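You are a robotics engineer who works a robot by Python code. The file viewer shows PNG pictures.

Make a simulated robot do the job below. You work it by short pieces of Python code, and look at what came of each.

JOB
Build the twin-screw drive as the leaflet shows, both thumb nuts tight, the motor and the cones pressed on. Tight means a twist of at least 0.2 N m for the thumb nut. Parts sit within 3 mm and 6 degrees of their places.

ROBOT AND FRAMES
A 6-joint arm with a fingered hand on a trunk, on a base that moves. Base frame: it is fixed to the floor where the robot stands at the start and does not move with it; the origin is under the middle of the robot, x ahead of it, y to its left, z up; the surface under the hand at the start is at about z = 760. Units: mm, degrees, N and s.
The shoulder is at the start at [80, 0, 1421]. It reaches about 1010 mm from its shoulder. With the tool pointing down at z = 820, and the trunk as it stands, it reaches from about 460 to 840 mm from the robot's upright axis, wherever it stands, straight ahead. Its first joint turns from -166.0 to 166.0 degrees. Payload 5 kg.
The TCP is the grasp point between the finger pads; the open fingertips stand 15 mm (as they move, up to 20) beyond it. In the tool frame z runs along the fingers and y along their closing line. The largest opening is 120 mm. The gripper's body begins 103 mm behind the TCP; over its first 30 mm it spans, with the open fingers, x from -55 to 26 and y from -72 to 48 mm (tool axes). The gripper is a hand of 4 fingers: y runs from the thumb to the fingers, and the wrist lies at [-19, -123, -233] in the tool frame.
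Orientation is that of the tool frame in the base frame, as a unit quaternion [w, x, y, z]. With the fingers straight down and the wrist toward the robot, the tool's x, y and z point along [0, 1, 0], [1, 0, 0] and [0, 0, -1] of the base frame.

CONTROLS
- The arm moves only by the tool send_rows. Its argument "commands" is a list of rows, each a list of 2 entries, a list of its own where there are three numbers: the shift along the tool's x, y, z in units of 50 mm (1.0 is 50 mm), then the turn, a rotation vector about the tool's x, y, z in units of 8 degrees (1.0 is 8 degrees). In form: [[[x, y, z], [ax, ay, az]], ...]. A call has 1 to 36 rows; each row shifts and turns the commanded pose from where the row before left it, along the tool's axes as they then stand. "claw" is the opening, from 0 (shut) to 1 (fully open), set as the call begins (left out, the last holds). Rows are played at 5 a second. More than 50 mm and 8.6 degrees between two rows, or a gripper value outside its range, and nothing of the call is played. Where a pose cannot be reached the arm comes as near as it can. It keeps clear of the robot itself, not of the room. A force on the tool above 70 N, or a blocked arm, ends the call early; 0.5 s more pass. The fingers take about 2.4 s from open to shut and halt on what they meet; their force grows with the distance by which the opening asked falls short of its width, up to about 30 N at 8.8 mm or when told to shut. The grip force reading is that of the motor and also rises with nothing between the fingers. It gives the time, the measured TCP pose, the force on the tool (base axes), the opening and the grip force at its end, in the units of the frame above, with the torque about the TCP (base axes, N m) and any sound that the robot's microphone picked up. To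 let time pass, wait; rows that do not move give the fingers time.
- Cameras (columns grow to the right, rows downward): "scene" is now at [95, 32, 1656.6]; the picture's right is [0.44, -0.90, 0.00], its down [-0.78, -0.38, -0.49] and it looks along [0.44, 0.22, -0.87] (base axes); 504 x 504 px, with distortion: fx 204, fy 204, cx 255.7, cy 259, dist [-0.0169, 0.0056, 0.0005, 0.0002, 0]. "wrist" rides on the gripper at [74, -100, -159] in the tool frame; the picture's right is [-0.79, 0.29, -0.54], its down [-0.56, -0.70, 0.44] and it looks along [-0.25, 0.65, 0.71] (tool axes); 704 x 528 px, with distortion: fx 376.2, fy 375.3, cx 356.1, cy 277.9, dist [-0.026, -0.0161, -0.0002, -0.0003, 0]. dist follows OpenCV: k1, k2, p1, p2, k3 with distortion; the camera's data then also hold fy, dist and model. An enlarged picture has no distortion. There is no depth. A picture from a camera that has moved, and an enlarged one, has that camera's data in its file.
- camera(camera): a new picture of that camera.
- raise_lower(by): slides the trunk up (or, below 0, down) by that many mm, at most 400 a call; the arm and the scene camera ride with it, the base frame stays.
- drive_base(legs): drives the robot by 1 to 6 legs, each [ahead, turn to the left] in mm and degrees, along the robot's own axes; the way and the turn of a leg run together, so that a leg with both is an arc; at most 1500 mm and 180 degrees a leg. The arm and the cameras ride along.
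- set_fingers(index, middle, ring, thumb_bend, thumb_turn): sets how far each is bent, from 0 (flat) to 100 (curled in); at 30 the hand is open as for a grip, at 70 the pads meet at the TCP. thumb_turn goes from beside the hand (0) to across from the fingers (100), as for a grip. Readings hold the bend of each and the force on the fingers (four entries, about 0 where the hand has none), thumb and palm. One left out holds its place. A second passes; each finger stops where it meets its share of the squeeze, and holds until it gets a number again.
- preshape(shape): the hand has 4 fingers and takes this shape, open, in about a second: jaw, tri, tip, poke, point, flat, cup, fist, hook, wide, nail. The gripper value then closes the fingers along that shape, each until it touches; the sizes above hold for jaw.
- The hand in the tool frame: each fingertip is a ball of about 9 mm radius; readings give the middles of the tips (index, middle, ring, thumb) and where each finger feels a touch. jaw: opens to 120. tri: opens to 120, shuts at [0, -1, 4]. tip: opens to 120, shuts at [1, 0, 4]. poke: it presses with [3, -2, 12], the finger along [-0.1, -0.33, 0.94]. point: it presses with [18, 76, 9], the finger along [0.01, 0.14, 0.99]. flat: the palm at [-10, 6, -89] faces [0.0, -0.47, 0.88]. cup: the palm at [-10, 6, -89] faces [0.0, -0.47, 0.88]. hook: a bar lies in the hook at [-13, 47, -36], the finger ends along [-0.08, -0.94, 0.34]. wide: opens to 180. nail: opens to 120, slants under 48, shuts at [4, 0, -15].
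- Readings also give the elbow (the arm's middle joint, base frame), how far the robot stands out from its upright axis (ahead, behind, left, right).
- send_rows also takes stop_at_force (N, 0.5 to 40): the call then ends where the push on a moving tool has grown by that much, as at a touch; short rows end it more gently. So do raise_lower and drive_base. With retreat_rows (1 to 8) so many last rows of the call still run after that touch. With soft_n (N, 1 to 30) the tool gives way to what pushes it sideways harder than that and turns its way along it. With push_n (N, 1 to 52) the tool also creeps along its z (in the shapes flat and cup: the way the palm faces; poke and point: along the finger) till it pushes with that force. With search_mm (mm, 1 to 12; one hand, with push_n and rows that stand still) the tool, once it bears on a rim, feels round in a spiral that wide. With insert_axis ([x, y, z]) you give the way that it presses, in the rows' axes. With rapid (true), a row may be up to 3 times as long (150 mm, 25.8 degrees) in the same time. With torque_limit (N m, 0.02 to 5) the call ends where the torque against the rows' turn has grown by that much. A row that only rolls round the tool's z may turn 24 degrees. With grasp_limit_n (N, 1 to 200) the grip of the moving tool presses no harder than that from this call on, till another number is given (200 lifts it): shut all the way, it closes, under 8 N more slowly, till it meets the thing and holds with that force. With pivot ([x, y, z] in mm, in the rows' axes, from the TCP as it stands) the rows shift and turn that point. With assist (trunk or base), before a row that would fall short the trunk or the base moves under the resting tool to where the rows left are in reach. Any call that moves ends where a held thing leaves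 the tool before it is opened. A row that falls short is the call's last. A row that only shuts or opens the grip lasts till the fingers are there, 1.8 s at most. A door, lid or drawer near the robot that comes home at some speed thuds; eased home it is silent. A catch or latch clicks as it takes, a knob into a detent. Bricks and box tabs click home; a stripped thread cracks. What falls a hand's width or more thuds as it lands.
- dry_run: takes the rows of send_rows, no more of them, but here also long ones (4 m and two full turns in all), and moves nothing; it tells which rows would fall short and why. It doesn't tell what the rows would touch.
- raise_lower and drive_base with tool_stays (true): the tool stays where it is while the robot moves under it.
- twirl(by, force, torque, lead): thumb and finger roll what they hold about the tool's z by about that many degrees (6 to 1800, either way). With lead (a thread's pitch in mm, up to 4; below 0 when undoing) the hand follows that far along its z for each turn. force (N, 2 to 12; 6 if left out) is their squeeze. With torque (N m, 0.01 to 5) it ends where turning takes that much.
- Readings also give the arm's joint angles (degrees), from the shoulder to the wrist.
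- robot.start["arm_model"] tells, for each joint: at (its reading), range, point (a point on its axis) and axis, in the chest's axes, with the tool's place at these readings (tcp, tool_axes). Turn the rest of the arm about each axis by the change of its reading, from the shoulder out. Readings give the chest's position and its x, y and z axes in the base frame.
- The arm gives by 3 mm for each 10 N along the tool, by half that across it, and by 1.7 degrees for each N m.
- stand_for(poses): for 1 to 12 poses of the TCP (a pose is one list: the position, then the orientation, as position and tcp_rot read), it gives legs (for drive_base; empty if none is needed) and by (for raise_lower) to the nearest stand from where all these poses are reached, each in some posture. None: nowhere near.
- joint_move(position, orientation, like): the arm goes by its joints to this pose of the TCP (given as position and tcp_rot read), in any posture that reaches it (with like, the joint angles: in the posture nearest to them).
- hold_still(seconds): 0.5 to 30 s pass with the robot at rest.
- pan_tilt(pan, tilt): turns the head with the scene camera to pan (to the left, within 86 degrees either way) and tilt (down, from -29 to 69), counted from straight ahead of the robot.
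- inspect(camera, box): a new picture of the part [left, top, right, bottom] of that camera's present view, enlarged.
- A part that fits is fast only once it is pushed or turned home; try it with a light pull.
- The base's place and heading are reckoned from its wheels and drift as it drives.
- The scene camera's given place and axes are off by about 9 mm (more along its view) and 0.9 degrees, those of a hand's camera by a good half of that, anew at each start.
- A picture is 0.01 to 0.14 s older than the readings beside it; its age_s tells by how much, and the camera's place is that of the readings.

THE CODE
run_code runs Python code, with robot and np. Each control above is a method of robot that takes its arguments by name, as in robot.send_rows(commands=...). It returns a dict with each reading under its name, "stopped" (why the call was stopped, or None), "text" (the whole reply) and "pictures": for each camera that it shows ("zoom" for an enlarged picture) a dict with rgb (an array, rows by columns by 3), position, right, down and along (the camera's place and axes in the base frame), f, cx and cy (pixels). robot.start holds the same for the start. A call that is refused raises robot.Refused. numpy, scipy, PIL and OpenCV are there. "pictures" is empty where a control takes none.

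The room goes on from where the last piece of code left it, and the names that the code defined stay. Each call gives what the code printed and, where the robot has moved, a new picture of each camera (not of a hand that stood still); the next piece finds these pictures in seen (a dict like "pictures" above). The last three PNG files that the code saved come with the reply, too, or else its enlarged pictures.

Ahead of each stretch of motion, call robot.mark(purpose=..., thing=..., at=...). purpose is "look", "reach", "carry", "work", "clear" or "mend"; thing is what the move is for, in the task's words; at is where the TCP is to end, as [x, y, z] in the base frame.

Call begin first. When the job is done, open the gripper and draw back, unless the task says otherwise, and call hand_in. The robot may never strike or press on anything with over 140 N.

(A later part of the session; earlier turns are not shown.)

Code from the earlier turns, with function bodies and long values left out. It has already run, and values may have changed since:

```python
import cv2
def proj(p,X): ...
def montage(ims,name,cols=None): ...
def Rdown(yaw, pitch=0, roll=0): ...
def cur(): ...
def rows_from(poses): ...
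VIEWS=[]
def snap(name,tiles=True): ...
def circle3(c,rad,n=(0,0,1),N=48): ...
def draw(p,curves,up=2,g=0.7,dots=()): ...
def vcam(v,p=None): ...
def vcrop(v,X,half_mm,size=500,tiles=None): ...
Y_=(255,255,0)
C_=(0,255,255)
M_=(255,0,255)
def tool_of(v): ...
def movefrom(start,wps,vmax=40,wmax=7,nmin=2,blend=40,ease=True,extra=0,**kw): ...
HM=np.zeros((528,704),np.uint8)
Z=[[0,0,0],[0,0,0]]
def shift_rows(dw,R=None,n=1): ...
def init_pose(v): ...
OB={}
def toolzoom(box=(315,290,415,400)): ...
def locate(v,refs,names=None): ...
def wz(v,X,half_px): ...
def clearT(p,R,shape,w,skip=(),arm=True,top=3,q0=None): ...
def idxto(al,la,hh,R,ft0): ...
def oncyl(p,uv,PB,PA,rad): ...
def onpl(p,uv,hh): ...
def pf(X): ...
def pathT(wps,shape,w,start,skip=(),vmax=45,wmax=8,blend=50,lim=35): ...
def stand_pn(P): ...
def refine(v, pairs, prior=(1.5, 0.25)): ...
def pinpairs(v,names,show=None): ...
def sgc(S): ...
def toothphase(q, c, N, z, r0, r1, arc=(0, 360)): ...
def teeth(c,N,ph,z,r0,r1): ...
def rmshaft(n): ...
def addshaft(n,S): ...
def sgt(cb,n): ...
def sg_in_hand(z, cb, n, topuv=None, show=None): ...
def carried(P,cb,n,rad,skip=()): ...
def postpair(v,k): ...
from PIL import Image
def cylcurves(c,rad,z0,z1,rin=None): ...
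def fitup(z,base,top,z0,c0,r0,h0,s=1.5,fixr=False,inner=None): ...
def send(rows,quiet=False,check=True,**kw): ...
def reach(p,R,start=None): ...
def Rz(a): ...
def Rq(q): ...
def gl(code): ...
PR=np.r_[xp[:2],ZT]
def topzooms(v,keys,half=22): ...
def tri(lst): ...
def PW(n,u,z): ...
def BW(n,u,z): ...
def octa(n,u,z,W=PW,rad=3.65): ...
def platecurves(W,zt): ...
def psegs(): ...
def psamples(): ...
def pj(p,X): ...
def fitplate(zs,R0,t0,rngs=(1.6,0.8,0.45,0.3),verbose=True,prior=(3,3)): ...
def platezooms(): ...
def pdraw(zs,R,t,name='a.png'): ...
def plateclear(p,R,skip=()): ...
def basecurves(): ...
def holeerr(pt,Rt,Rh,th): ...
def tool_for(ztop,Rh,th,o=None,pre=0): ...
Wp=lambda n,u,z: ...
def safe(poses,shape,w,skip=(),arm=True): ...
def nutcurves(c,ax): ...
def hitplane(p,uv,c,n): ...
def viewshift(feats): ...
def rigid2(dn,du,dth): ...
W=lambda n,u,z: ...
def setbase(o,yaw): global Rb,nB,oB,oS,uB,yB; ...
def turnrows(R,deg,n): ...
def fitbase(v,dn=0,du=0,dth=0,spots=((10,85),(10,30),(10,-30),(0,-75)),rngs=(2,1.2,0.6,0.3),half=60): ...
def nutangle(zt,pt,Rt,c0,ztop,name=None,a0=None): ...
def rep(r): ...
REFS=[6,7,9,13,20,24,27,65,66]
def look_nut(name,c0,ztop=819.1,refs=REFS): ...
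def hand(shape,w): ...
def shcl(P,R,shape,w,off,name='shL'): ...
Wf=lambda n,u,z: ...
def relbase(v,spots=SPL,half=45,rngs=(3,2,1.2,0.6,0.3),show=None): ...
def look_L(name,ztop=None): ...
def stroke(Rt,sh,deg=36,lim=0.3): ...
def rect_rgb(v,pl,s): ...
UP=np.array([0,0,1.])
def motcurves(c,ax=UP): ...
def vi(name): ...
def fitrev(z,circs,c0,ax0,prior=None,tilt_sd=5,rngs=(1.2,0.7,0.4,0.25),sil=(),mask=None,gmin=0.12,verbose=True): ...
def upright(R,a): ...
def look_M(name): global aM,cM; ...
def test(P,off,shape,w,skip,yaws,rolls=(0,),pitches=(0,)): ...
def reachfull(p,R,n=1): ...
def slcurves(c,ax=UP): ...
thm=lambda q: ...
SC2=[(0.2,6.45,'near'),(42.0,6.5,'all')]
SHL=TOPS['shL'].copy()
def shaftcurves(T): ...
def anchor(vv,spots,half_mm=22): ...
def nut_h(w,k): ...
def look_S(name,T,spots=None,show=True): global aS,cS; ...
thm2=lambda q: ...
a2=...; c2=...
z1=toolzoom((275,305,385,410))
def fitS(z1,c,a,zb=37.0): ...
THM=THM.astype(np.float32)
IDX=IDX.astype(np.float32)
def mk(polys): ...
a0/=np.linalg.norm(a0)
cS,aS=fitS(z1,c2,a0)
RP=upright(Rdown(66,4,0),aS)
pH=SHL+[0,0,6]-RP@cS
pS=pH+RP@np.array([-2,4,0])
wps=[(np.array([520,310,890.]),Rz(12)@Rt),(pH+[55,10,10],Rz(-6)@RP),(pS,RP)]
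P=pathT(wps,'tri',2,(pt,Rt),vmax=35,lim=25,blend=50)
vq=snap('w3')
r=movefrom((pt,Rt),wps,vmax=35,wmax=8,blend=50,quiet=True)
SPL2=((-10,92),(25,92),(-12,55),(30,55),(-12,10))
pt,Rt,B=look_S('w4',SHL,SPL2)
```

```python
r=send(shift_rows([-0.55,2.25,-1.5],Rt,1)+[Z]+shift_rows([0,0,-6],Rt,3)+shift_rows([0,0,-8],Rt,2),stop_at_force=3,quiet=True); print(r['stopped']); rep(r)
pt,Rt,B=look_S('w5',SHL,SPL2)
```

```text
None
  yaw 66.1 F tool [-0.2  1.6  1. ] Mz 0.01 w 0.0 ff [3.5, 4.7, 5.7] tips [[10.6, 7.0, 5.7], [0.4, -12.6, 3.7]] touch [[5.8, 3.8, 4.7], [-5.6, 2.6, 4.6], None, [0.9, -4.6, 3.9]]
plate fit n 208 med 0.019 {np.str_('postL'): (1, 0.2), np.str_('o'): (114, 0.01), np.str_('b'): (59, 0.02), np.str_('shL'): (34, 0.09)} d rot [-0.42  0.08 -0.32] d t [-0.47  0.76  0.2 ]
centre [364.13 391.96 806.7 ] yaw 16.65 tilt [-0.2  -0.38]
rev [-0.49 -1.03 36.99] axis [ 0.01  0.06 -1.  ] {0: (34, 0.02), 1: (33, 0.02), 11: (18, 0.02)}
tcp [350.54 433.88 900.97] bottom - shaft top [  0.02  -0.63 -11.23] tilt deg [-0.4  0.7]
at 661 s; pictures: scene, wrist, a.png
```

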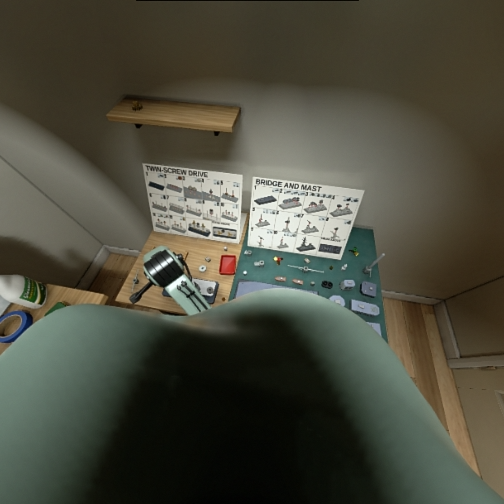

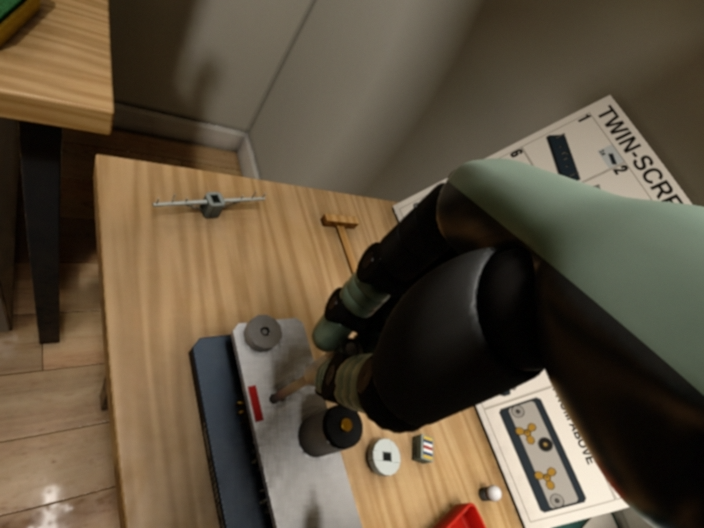

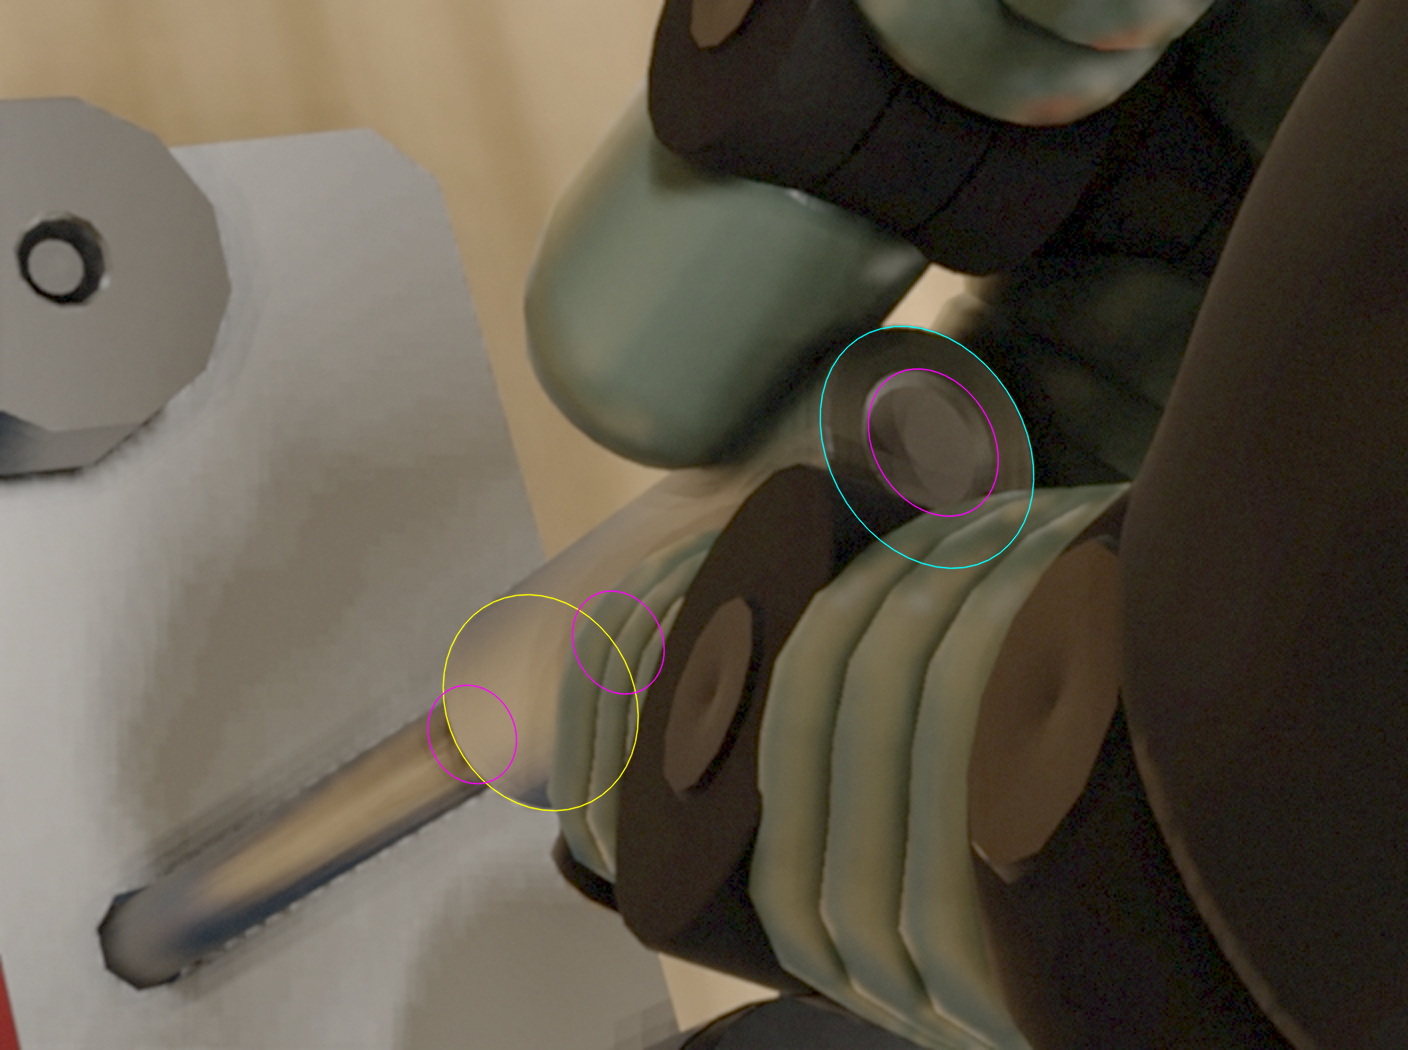

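```python
dz=B[2]-806.4+0.6
r=send(shift_rows([0.15,0.2,-4],Rt,1)+shift_rows([0,0,-(dz-9)],Rt,10)+shift_rows([0,0,-5],Rt,3)+[Z],stop_at_force=4,quiet=True); print(r['stopped']); rep(r)
pt,Rt,B=look_S('w6',SHL,SPL2); print(B[2]-806.4)
```

```text
None
  yaw 66.1 F tool [ 0.5  0.4 -0.3] Mz -0.03 w 0.0 ff [2.7, 3.5, 4.2] tips [[12.3, 6.9, 6.3], [0.3, -13.1, 3.0]] touch [[6.2, 4.0, 4.4], [-6.3, 3.5, 4.7], None, [0.2, -5.0, 3.4]]
plate fit n 149 med 0.013 {np.str_('postL'): (9, 0.11), np.str_('o'): (68, 0.01), np.str_('b'): (52, 0.01), np.str_('shL'): (20, 0.08)} d rot [-0.59  1.11 -0.3 ] d t [ 1.6   4.95 -5.16]
centre [366.2  396.15 801.34] yaw 16.67 tilt [-1.23 -0.24]
rev [ 0.59 -1.21 37.02] axis [-0.01  0.07 -1.  ] {0: (21, 0.05), 1: (22, 0.01), 11: (17, 0.02)}
tcp [348.59 430.07 849.23] bottom - shaft top [ -2.25  -4.06 -63.  ] tilt deg [-0.1  0.6]
5.8037091292235345
at 664 s; pictures: scene, wrist, a.png
```

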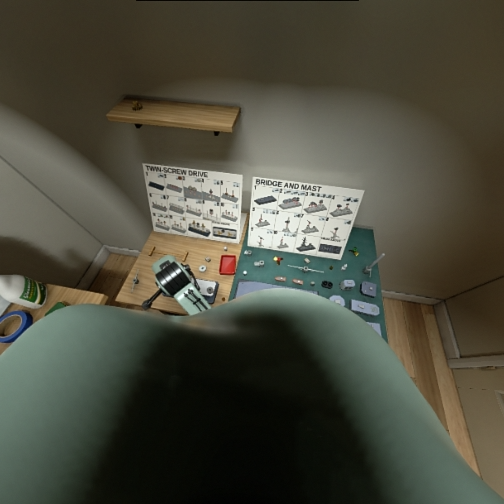

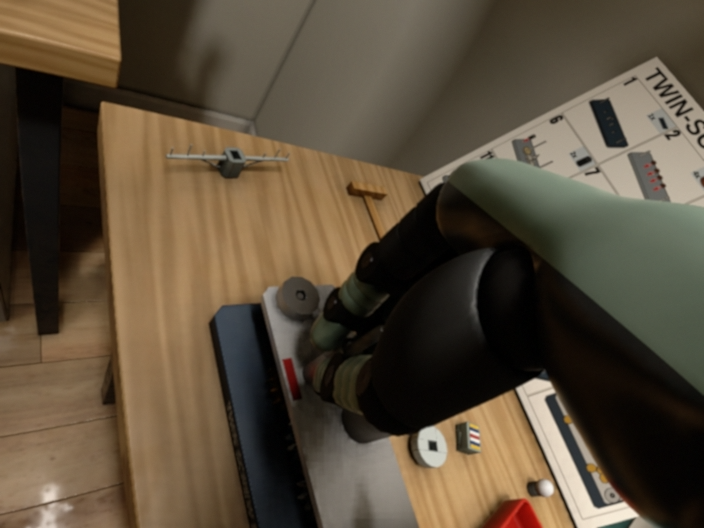

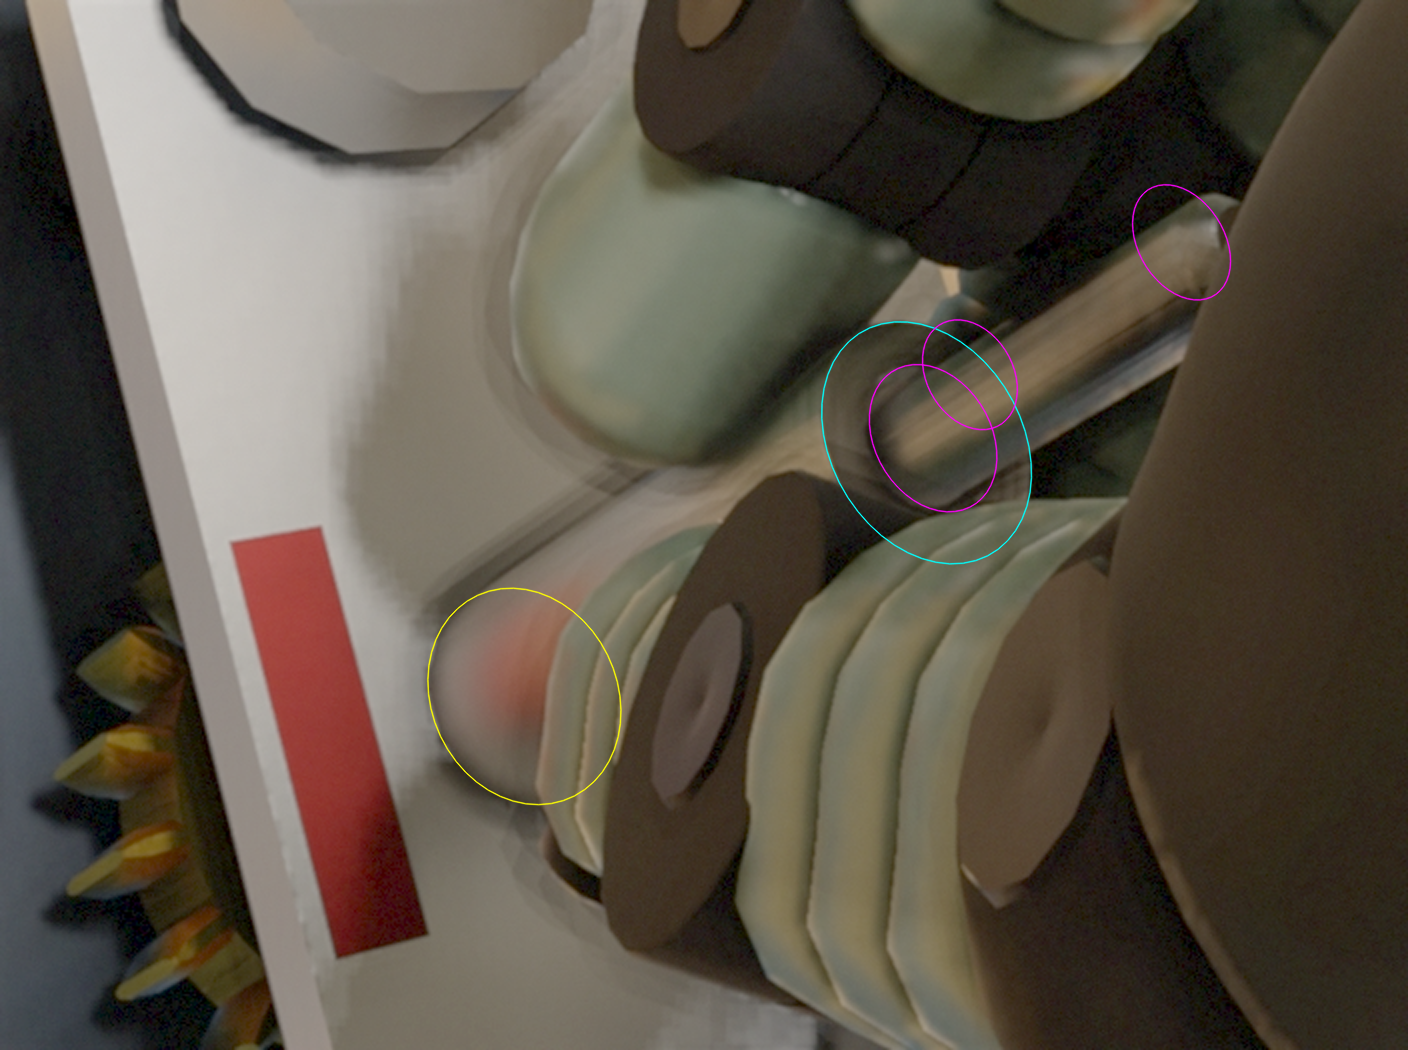

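```python
OB['slL']=('c',SHL[:2].copy(),6.5,848.9,806)
BL=np.array([(6.8,-3.2),(13,-7.7),(20.8,-6.6),(24,0),(20.8,6.6),(13,7.7),(6.8,3.2)])
def bladepts(c,az,sgn,beta=30,h0=5.0,R=np.eye(3),outline=BL):
    out=[]
    for k in range(3):
        a=np.radians(az+120*k); er=np.array([np.cos(a),np.sin(a),0]); et=np.array([-np.sin(a),np.cos(a),0])
        P=outline[:,:1]*er+outline[:,1:]*(et+sgn*np.tan(np.radians(beta))*UP)+h0*UP
        out.append(np.asarray(c,float)+P@R.T)
    return out
def propcurves(c,az,sgn,R=np.eye(3),**kw):
    ax=R@UP; c=np.asarray(c,float)
    return [(circle3(c,7.4,ax),Y_),(circle3(c+10*ax,7.4,ax),M_),(circle3(c+17.5*ax,7.1,ax),C_),(circle3(c+17.5*ax,3.5,ax),C_)]+[(P,C_) for P in bladepts(c,az,sgn,R=R,**kw)]
X=np.r_[PR[:2],768]
cands=[]
for i,w in enumerate(VIEWS):
    if 'pose' not in w or not w.get('tiles'): continue
    c=(X-w['pose'][0])@w['pose'][1]
    if c[2]<=0: continue
    u,w_=proj(vcam(w),X)
    if 30<u<674 and 30<w_<500 and HM[int(w_),int(u)]==0: cands.append((round(float(np.linalg.norm(c))),i,w['name'],int(u),int(w_)))
print(sorted(cands)[:14])
```

```text
[(227, 5, 'w1_low2', 314, 218), (235, 64, 's2_hover', 216, 263), (348, 16, 'dropped', 70, 383)]
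at 664 s; pictures: none, as the robot has not moved
```

```python
VP=[VIEWS[64],VIEWS[5],VIEWS[vi('w1')],VIEWS[vi('w3')]]
PR3=np.array([654.75,129.24,761.1])
ims=[]
for w in VP:
    p=vcrop(w,X,30,700); ims.append(draw(p,propcurves(PR3,81,1),up=1,g=0.55))
montage(ims,'a.png',cols=2)
```

```text
at 664 s; pictures: a.png
```

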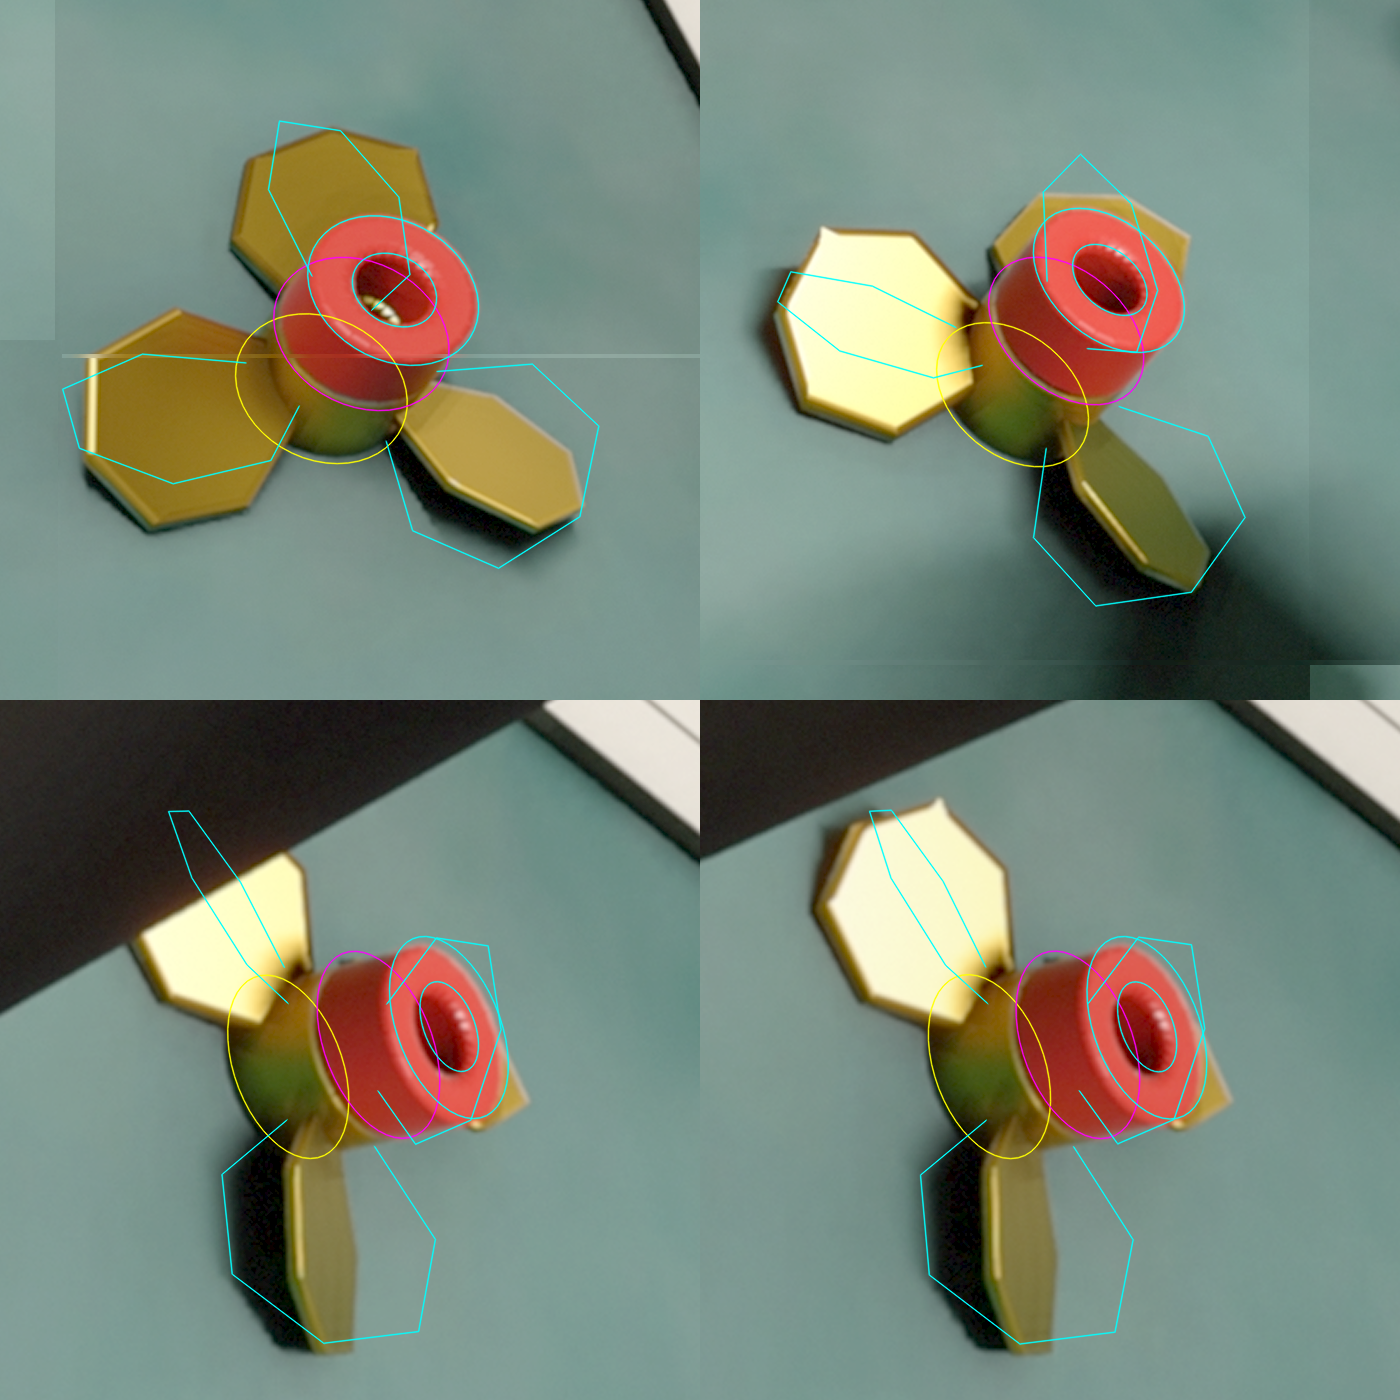

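```python
ims=[]
for w in VP:
    p=vcrop(w,X,30,700); ims.append(draw(p,propcurves(PR3,81,-1,beta=28,h0=5.6),up=1,g=0.55))
montage(ims,'a.png',cols=2)
```

```text
at 664 s; pictures: a.png
```

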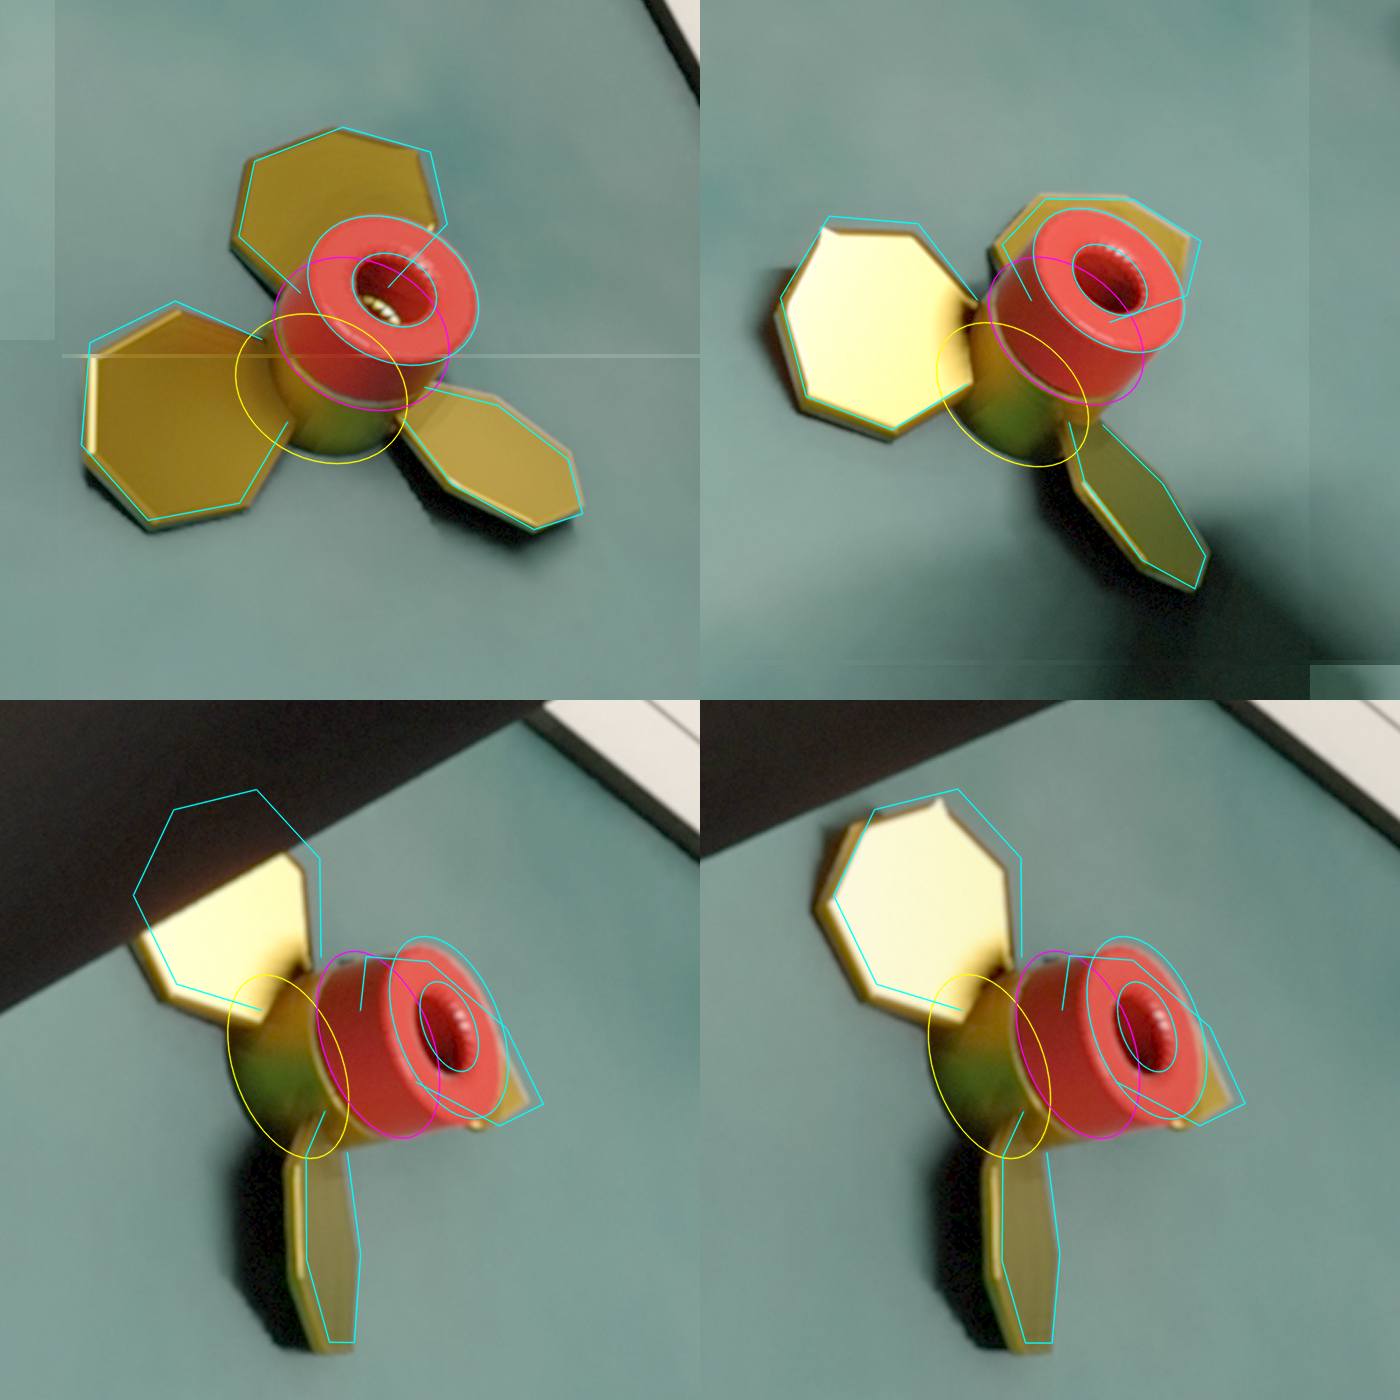

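```python
def bladecloud(c,az,sgn,beta=27,h0=5.3):
    pts=[]
    for rho in np.arange(6.8,24.1,0.6):
        hw=np.interp(rho,[6.8,13,20.8,24],[3.2,7.7,6.6,0]); pts+= [(rho,s) for s in np.linspace(-hw,hw,25)]
    return np.vstack(bladepts(c,az,sgn,beta,h0,outline=np.array(pts)))
from scipy.spatial import cKDTree
offP=np.array([0.0,1.8,4.0])
def bladeclear(c,az,sgn,R,hgt,ws):
    T=cKDTree(bladecloud(c,az,sgn)); p=c+[0,0,hgt]-R@offP; out=[]
    for w in ws:
        S=hand('tri',w); d=T.query(S[:,:3]@R.T+p)[0]-S[:,3]; out.append([round(float(d[i:i+15].min()),1) for i in (0,30,15)])
    return out
OB['propR']=('c',PR3[:2].copy(),7.3,778.7,760.7)
for y in (50,55,60,65,70,75,80):
    R=Rdown(y,3,0); p=PR3+[0,0,14]-R@offP
    print(y,bladeclear(PR3,82,-1,R,14,(18,10,4)),clearT(p,R,'tri',18,skip=('propR','propRb','table'),top=2))
for y in (-70,-60,-50):
    R=Rdown(y,3,0); p=PR3+[0,0,14]-R@offP
    print(y,bladeclear(PR3,82,-1,R,14,(18,10,4)),clearT(p,R,'tri',18,skip=('propR','propRb','table'),top=2))
```

```text
50 [[-0.4, 3.6, 1.7], [0.4, 3.7, 1.1], [1.0, 2.7, 0.6]] ([('yard2', 14.2, 19), ('leaf0', 23.0, 30)], 'q=[ -2.   1. 114.  29. -87. -43.] err=0')
55 [[0.4, 2.4, 2.4], [1.0, 2.5, 1.6], [1.5, 3.2, 1.0]] ([('yard2', 11.9, 19), ('leaf0', 23.1, 30)], 'q=[ -1.   3. 112.  31. -89. -47.] err=0')
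60 [[1.1, 1.3, 3.1], [1.6, 1.4, 2.2], [2.0, 2.3, 1.5]] ([('yard2', 10.0, 19), ('leaf0', 23.3, 30)], 'q=[  0.   4. 111.  34. -92. -52.] err=0')
65 [[1.9, 0.3, 3.7], [2.3, 0.3, 2.7], [2.5, 1.3, 1.8]] ([('yard2', 8.3, 19), ('leaf0', 23.6, 30)], 'q=[  1.   6. 109.  36. -94. -56.] err=0')
70 [[2.6, -0.7, 4.2], [2.8, -0.8, 2.0], [3.0, 0.3, 0.8]] ([('yard2', 6.9, 19), ('leaf0', 24.1, 30)], 'q=[  1.   7. 107.  38. -97. -60.] err=0')
75 [[3.4, -1.5, 3.0], [3.4, -1.8, 0.8], [3.2, -0.7, -0.1]] ([('yard2', 6.1, 19), ('leaf0', 24.6, 30)], 'q=[   1.    9.  105.   39. -100.  -65.] err=0')
80 [[4.0, -2.2, 1.8], [3.9, -2.6, -0.3], [2.2, -1.7, -1.1]] ([('yard2', 6.1, 19), ('leaf0', 25.3, 30)], 'q=[   1.   11.  103.   41. -102.  -69.] err=0')
-70 [[-0.4, 3.6, 1.7], [0.4, 3.7, 1.1], [1.0, 2.7, 0.6]] ([('yard2', 16.3, 36), ('tower1', 20.8, 19)], 'q=[ -33.   12.  100.  -44. -115.   85.] err=1')
-60 [[1.1, 1.3, 3.1], [1.6, 1.4, 2.2], [2.0, 2.3, 1.5]] ([('tower1', 17.4, 19), ('yard2', 18.3, 35)], 'q=[ -33.    9.  104.  -43. -110.   77.] err=0')
-50 [[2.6, -0.7, 4.2], [2.8, -0.8, 2.0], [3.0, 0.3, 0.8]] ([('tower1', 15.6, 19), ('yard2', 21.2, 35)], 'q=[ -33.    6.  108.  -41. -104.   69.] err=0')
at 664 s; pictures: none, as the robot has not moved
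```

```python
pt=np.array([350.7,434.1,842.8]); Rt=cur()[1]
RS=Rdown(60,3,0); pS=PR3+[0,0,14.5]-RS@offP; ph=pS+[0,0,20]
wps=[(pt+[0,0,58],Rt),(np.array([430,400,910.]),Rdown(64,3)),(np.array([600,205,865.]),RS),(ph+[-3,3,22],RS),(ph,RS)]
P=pathT(wps,'tri',20,(pt,Rt),vmax=45,lim=16,blend=16)
rows=[Z,Z]+rows_from(P); print(robot.dry_run(commands=rows)['text'].split('\n')[0])
if safe(P,'tri',20)[1]>3:
    robot.mark(purpose='reach',thing='red propeller',at=[float(x) for x in pS])
    r=send(rows,claw=20/120,quiet=True); rep(r)
    v=snap('p1')
    try: locate(v,[1,2,5,16,17,28,29,64],names=('leaf2','green'))
    except Exception as e: print(e); init_pose(v)
    pt,Rt=tool_of(v); print(pt,ph,cur()[0])
    z=wz(v,PR3+[0,0,8],55); Image.fromarray(draw(z,propcurves(PR3,82,-1,beta=27,h0=5.3),up=2,g=0.5)).save('a.png')
```

```text
0 [351. 434. 843.] [('slL', 4.0, 15), ('shL', 7.5, 15)] q=[-71.  -1. 129.  -3. -89.   4.] err=0
1 [351. 434. 860.] [('slL', 5.8, 15), ('shL', 7.5, 15)] q=[-71.   0. 131.  -3. -92.   4.] err=0
2 [352. 433. 893.] [('shL', 12.1, 15), ('slL', 32.9, 15)] q=[-71.   4. 134.  -3. -98.   3.] err=0
14 [654. 128. 800.] [('propR', 11.8, 15), ('propRb', 14.1, 15)] q=[  0.   5. 113.  34. -95. -50.] err=0
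rows 14 max dq 8.0
every row is in reach
  yaw 60.1 F tool [-0.4 -0.2 -1. ] Mz 0.0 w 20.3 ff [0.0, 0.1, 0.0] tips [[11.9, 18.9, 5.1], [0.3, -20.3, 4.7]] touch None
reg n 18 inl 17 med 0.06 [-0.31 -0.26 -0.18  0.16 -0.08  0.1 ]
[652.64 129.53 799.26] [653.75 127.5  799.5 ] [653.5 130.3 798.7]
at 669 s; pictures: scene, wrist, a.png
```

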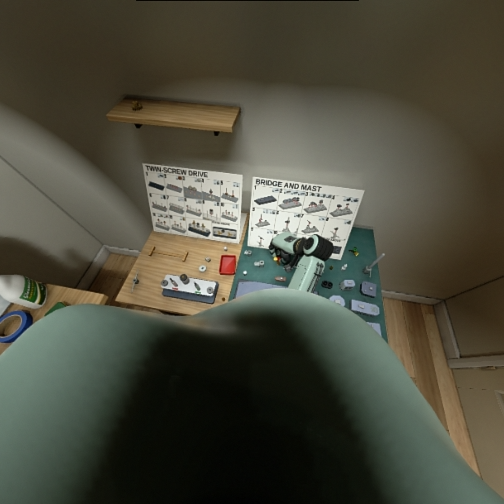

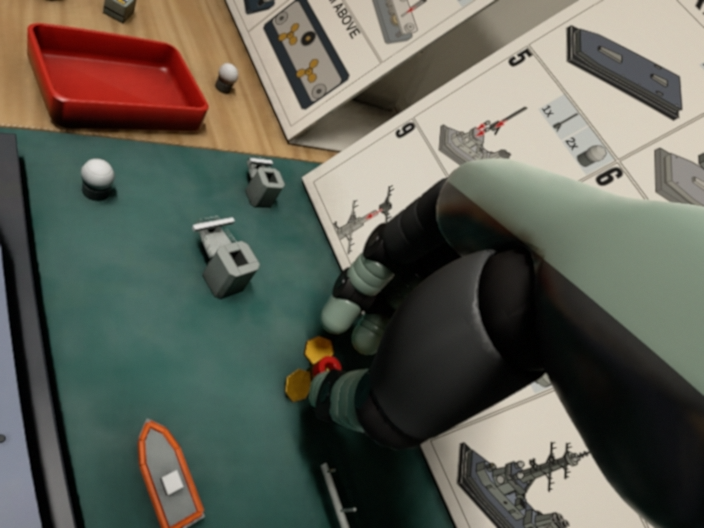

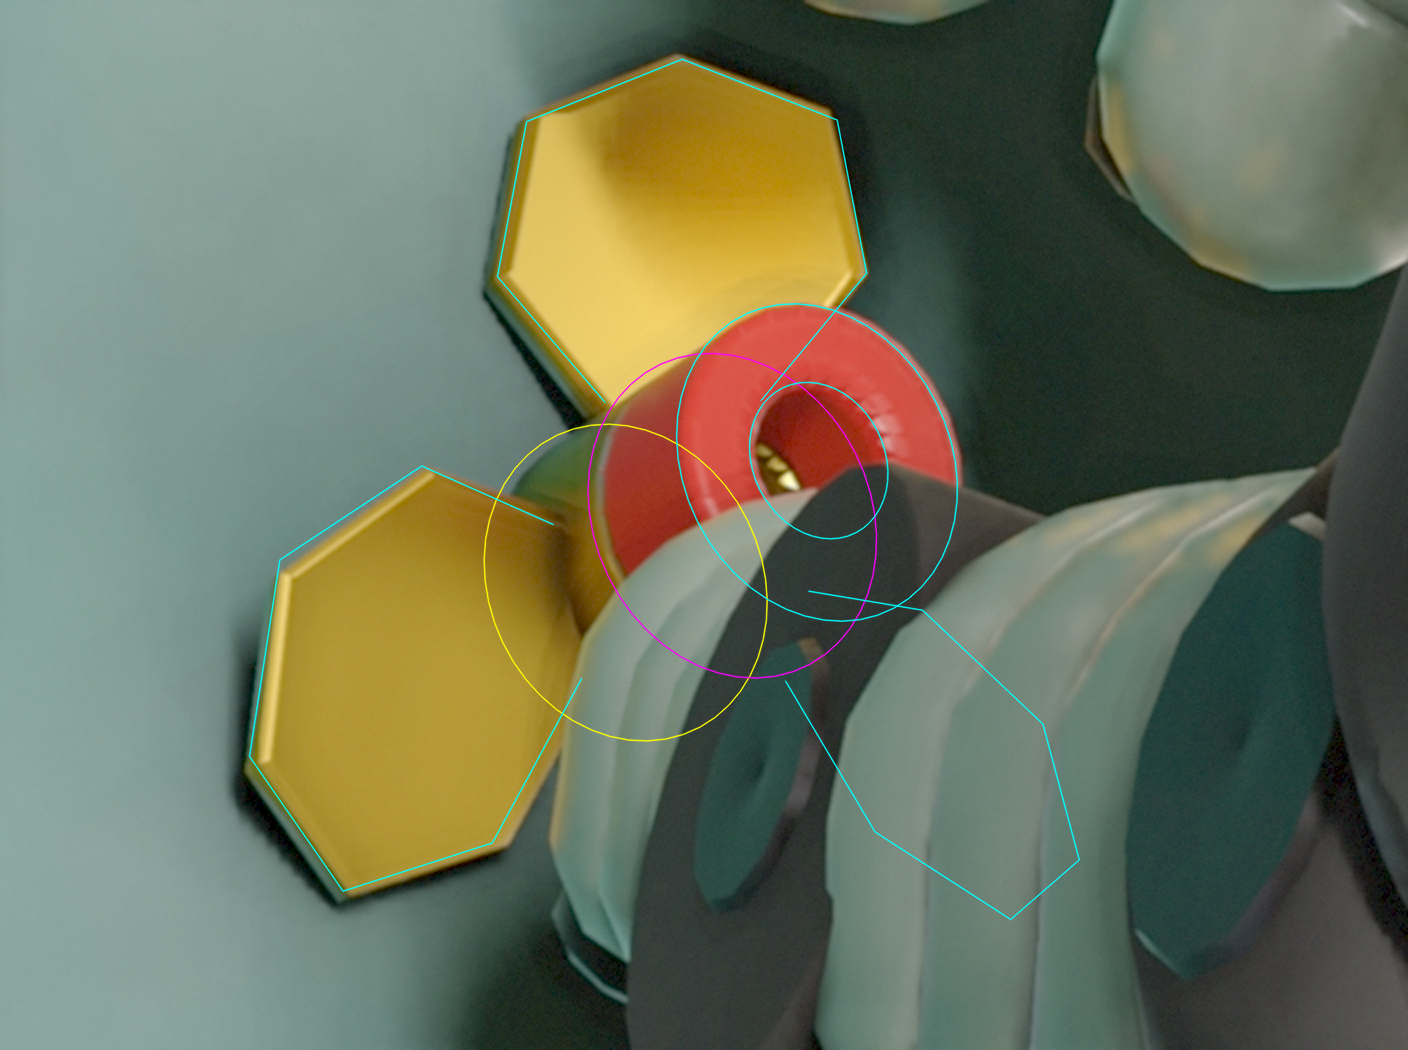

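```python
GREF=[1,2,5,16,17,28,29,64,vi('w1'),vi('w3'),vi('v4')]; GN=('leaf1','wood','leaf2','green')
locate(v,GREF,names=GN); pt,Rt=tool_of(v); print(pt)
z=wz(v,PR3+[0,0,8],55)
PC=[(17.2,7.05,'all'),(10,7.1,'near')]
c_,a_=fitrev(z,PC[:1],PR3,UP,prior=lambda c,a:[(c[2]-761.1)/0.1],tilt_sd=0.1,mask=lambda q:q[1]>228,rngs=(0.8,0.5,0.3))
PRc=c_.copy(); pS=PRc+[0,0,14.5]-Rt@offP; print(pS-pt)
r=movefrom((pt,Rt),[(pS+[0,0,11],Rt),(pS+[0,0,0.3],Rt)],vmax=6,wmax=2,blend=5,stop_at_force=2.5,quiet=True); print(r['stopped']); rep(r)
v=snap('p2'); locate(v,GREF+[vi('p1')],names=GN); pt,Rt=tool_of(v); print(pt,pS,cur()[0])
z=wz(v,PR3+[0,0,8],55)
c_,a_=fitrev(z,PC[:1],PRc,UP,prior=lambda c,a:[(c[2]-761.1)/0.1],tilt_sd=0.1,rngs=(0.8,0.5,0.3))
print('axis at h14.5 in tool',Rt.T@(c_+[0,0,14.5]-pt))
Image.fromarray(draw(z,propcurves(c_,82,-1,beta=27,h0=5.3),up=2,g=0.5)).save('a.png')
```

```text
reg n 89 inl 87 med 0.09 [ 0.07  0.07  0.74  0.01 -0.24  0.09]
[652.6  129.46 799.72]
rev [655.51 129.48 761.1 ] axis [-0. -0.  1.] {0: (34, 0.04)}
[  1.94  -1.72 -20.21]
None
  yaw 60.1 F tool [ 0.1  0.1 -1.1] Mz -0.01 w 20.3 ff [0.9, 0.1, 0.3] tips [[11.9, 18.9, 5.1], [0.3, -20.3, 4.7]] touch [[6.1, 21.0, 15.2], None, None, None]
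reg n 165 inl 164 med 0.05 [-0.25 -0.07  2.34 -0.05 -0.2  -0.01]
[654.9  127.68 779.69] [654.54 127.74 779.51] [655.6 127.8 778.3]
rev [654.68 129.14 761.1 ] axis [ 0. -0.  1.] {0: (24, 0.09)}
axis at h14.5 in tool [0.9  0.95 4.15]
at 670 s; pictures: scene, wrist, a.png
```

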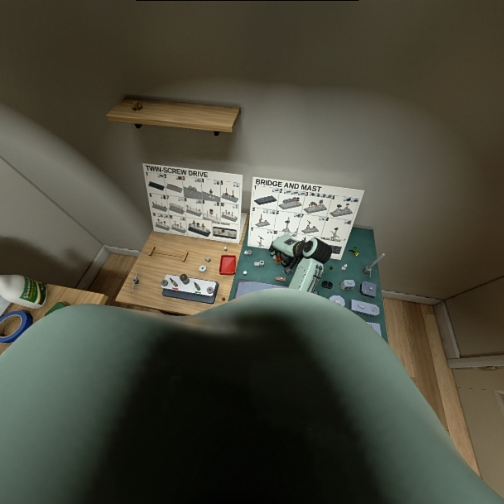

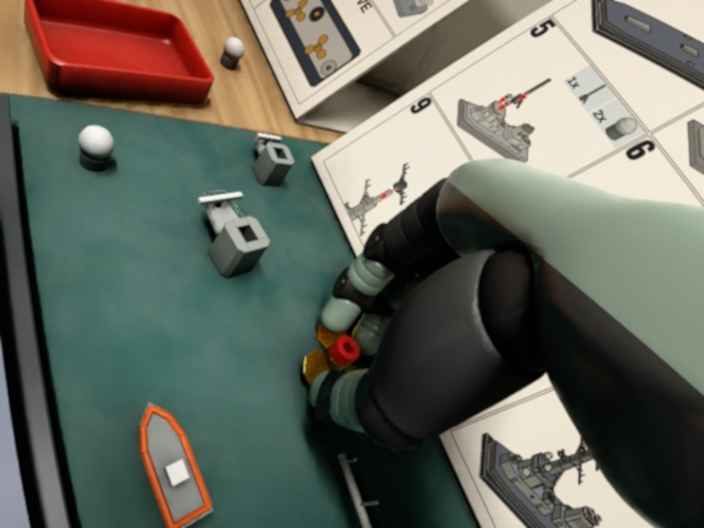

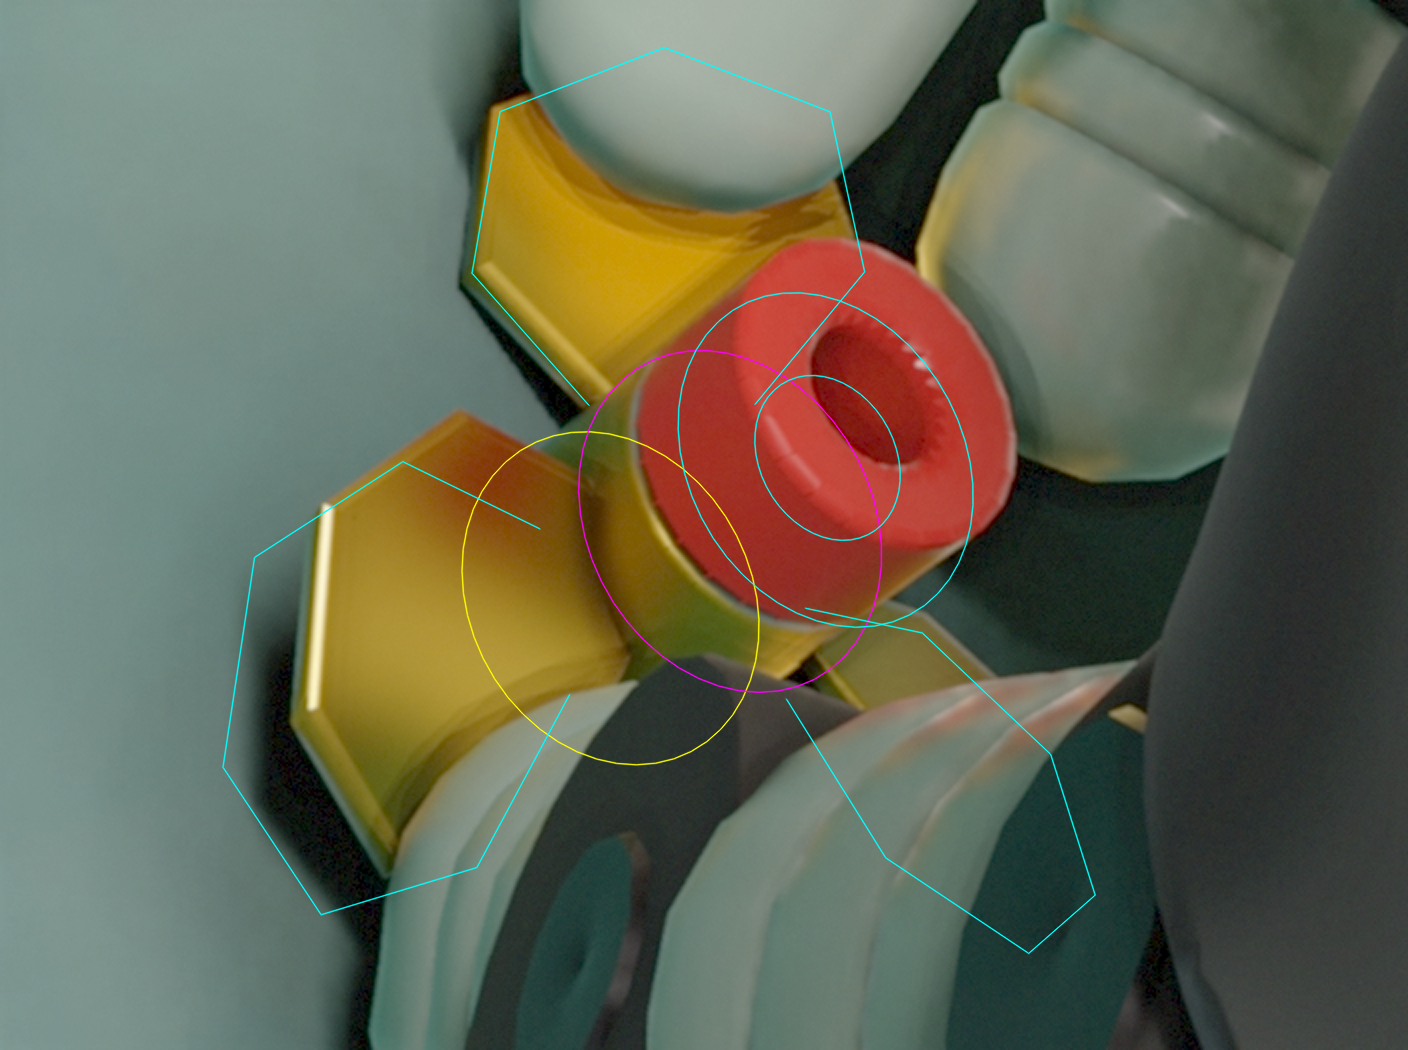

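```python
r=send(shift_rows([0,0,2.2],Rt,2)+[Z],quiet=True); rep(r)
v=snap('p3'); locate(v,GREF+[vi('p1')],names=GN); pt,Rt=tool_of(v); print(pt,cur()[0])
z=wz(v,PR3+[0,0,8],55)
Image.fromarray(draw(z,propcurves(PR3,82,-1,beta=27,h0=5.3),up=2,g=0.5)).save('a.png')
```

```text
yaw 60.1 F tool [-0.2 -0.3  0.2] Mz 0.01 w 19.8 ff [0.1, 0.0, 0.1] tips [[11.6, 18.5, 5.5], [0.3, -20.3, 4.7]] touch None
reg n 164 inl 162 med 0.05 [ 0.16  1.58  1.2  -0.1  -0.2  -0.12]
[654.69 127.62 782.01] [655.4 126.3 781.4]
at 671 s; pictures: scene, wrist, a.png
```

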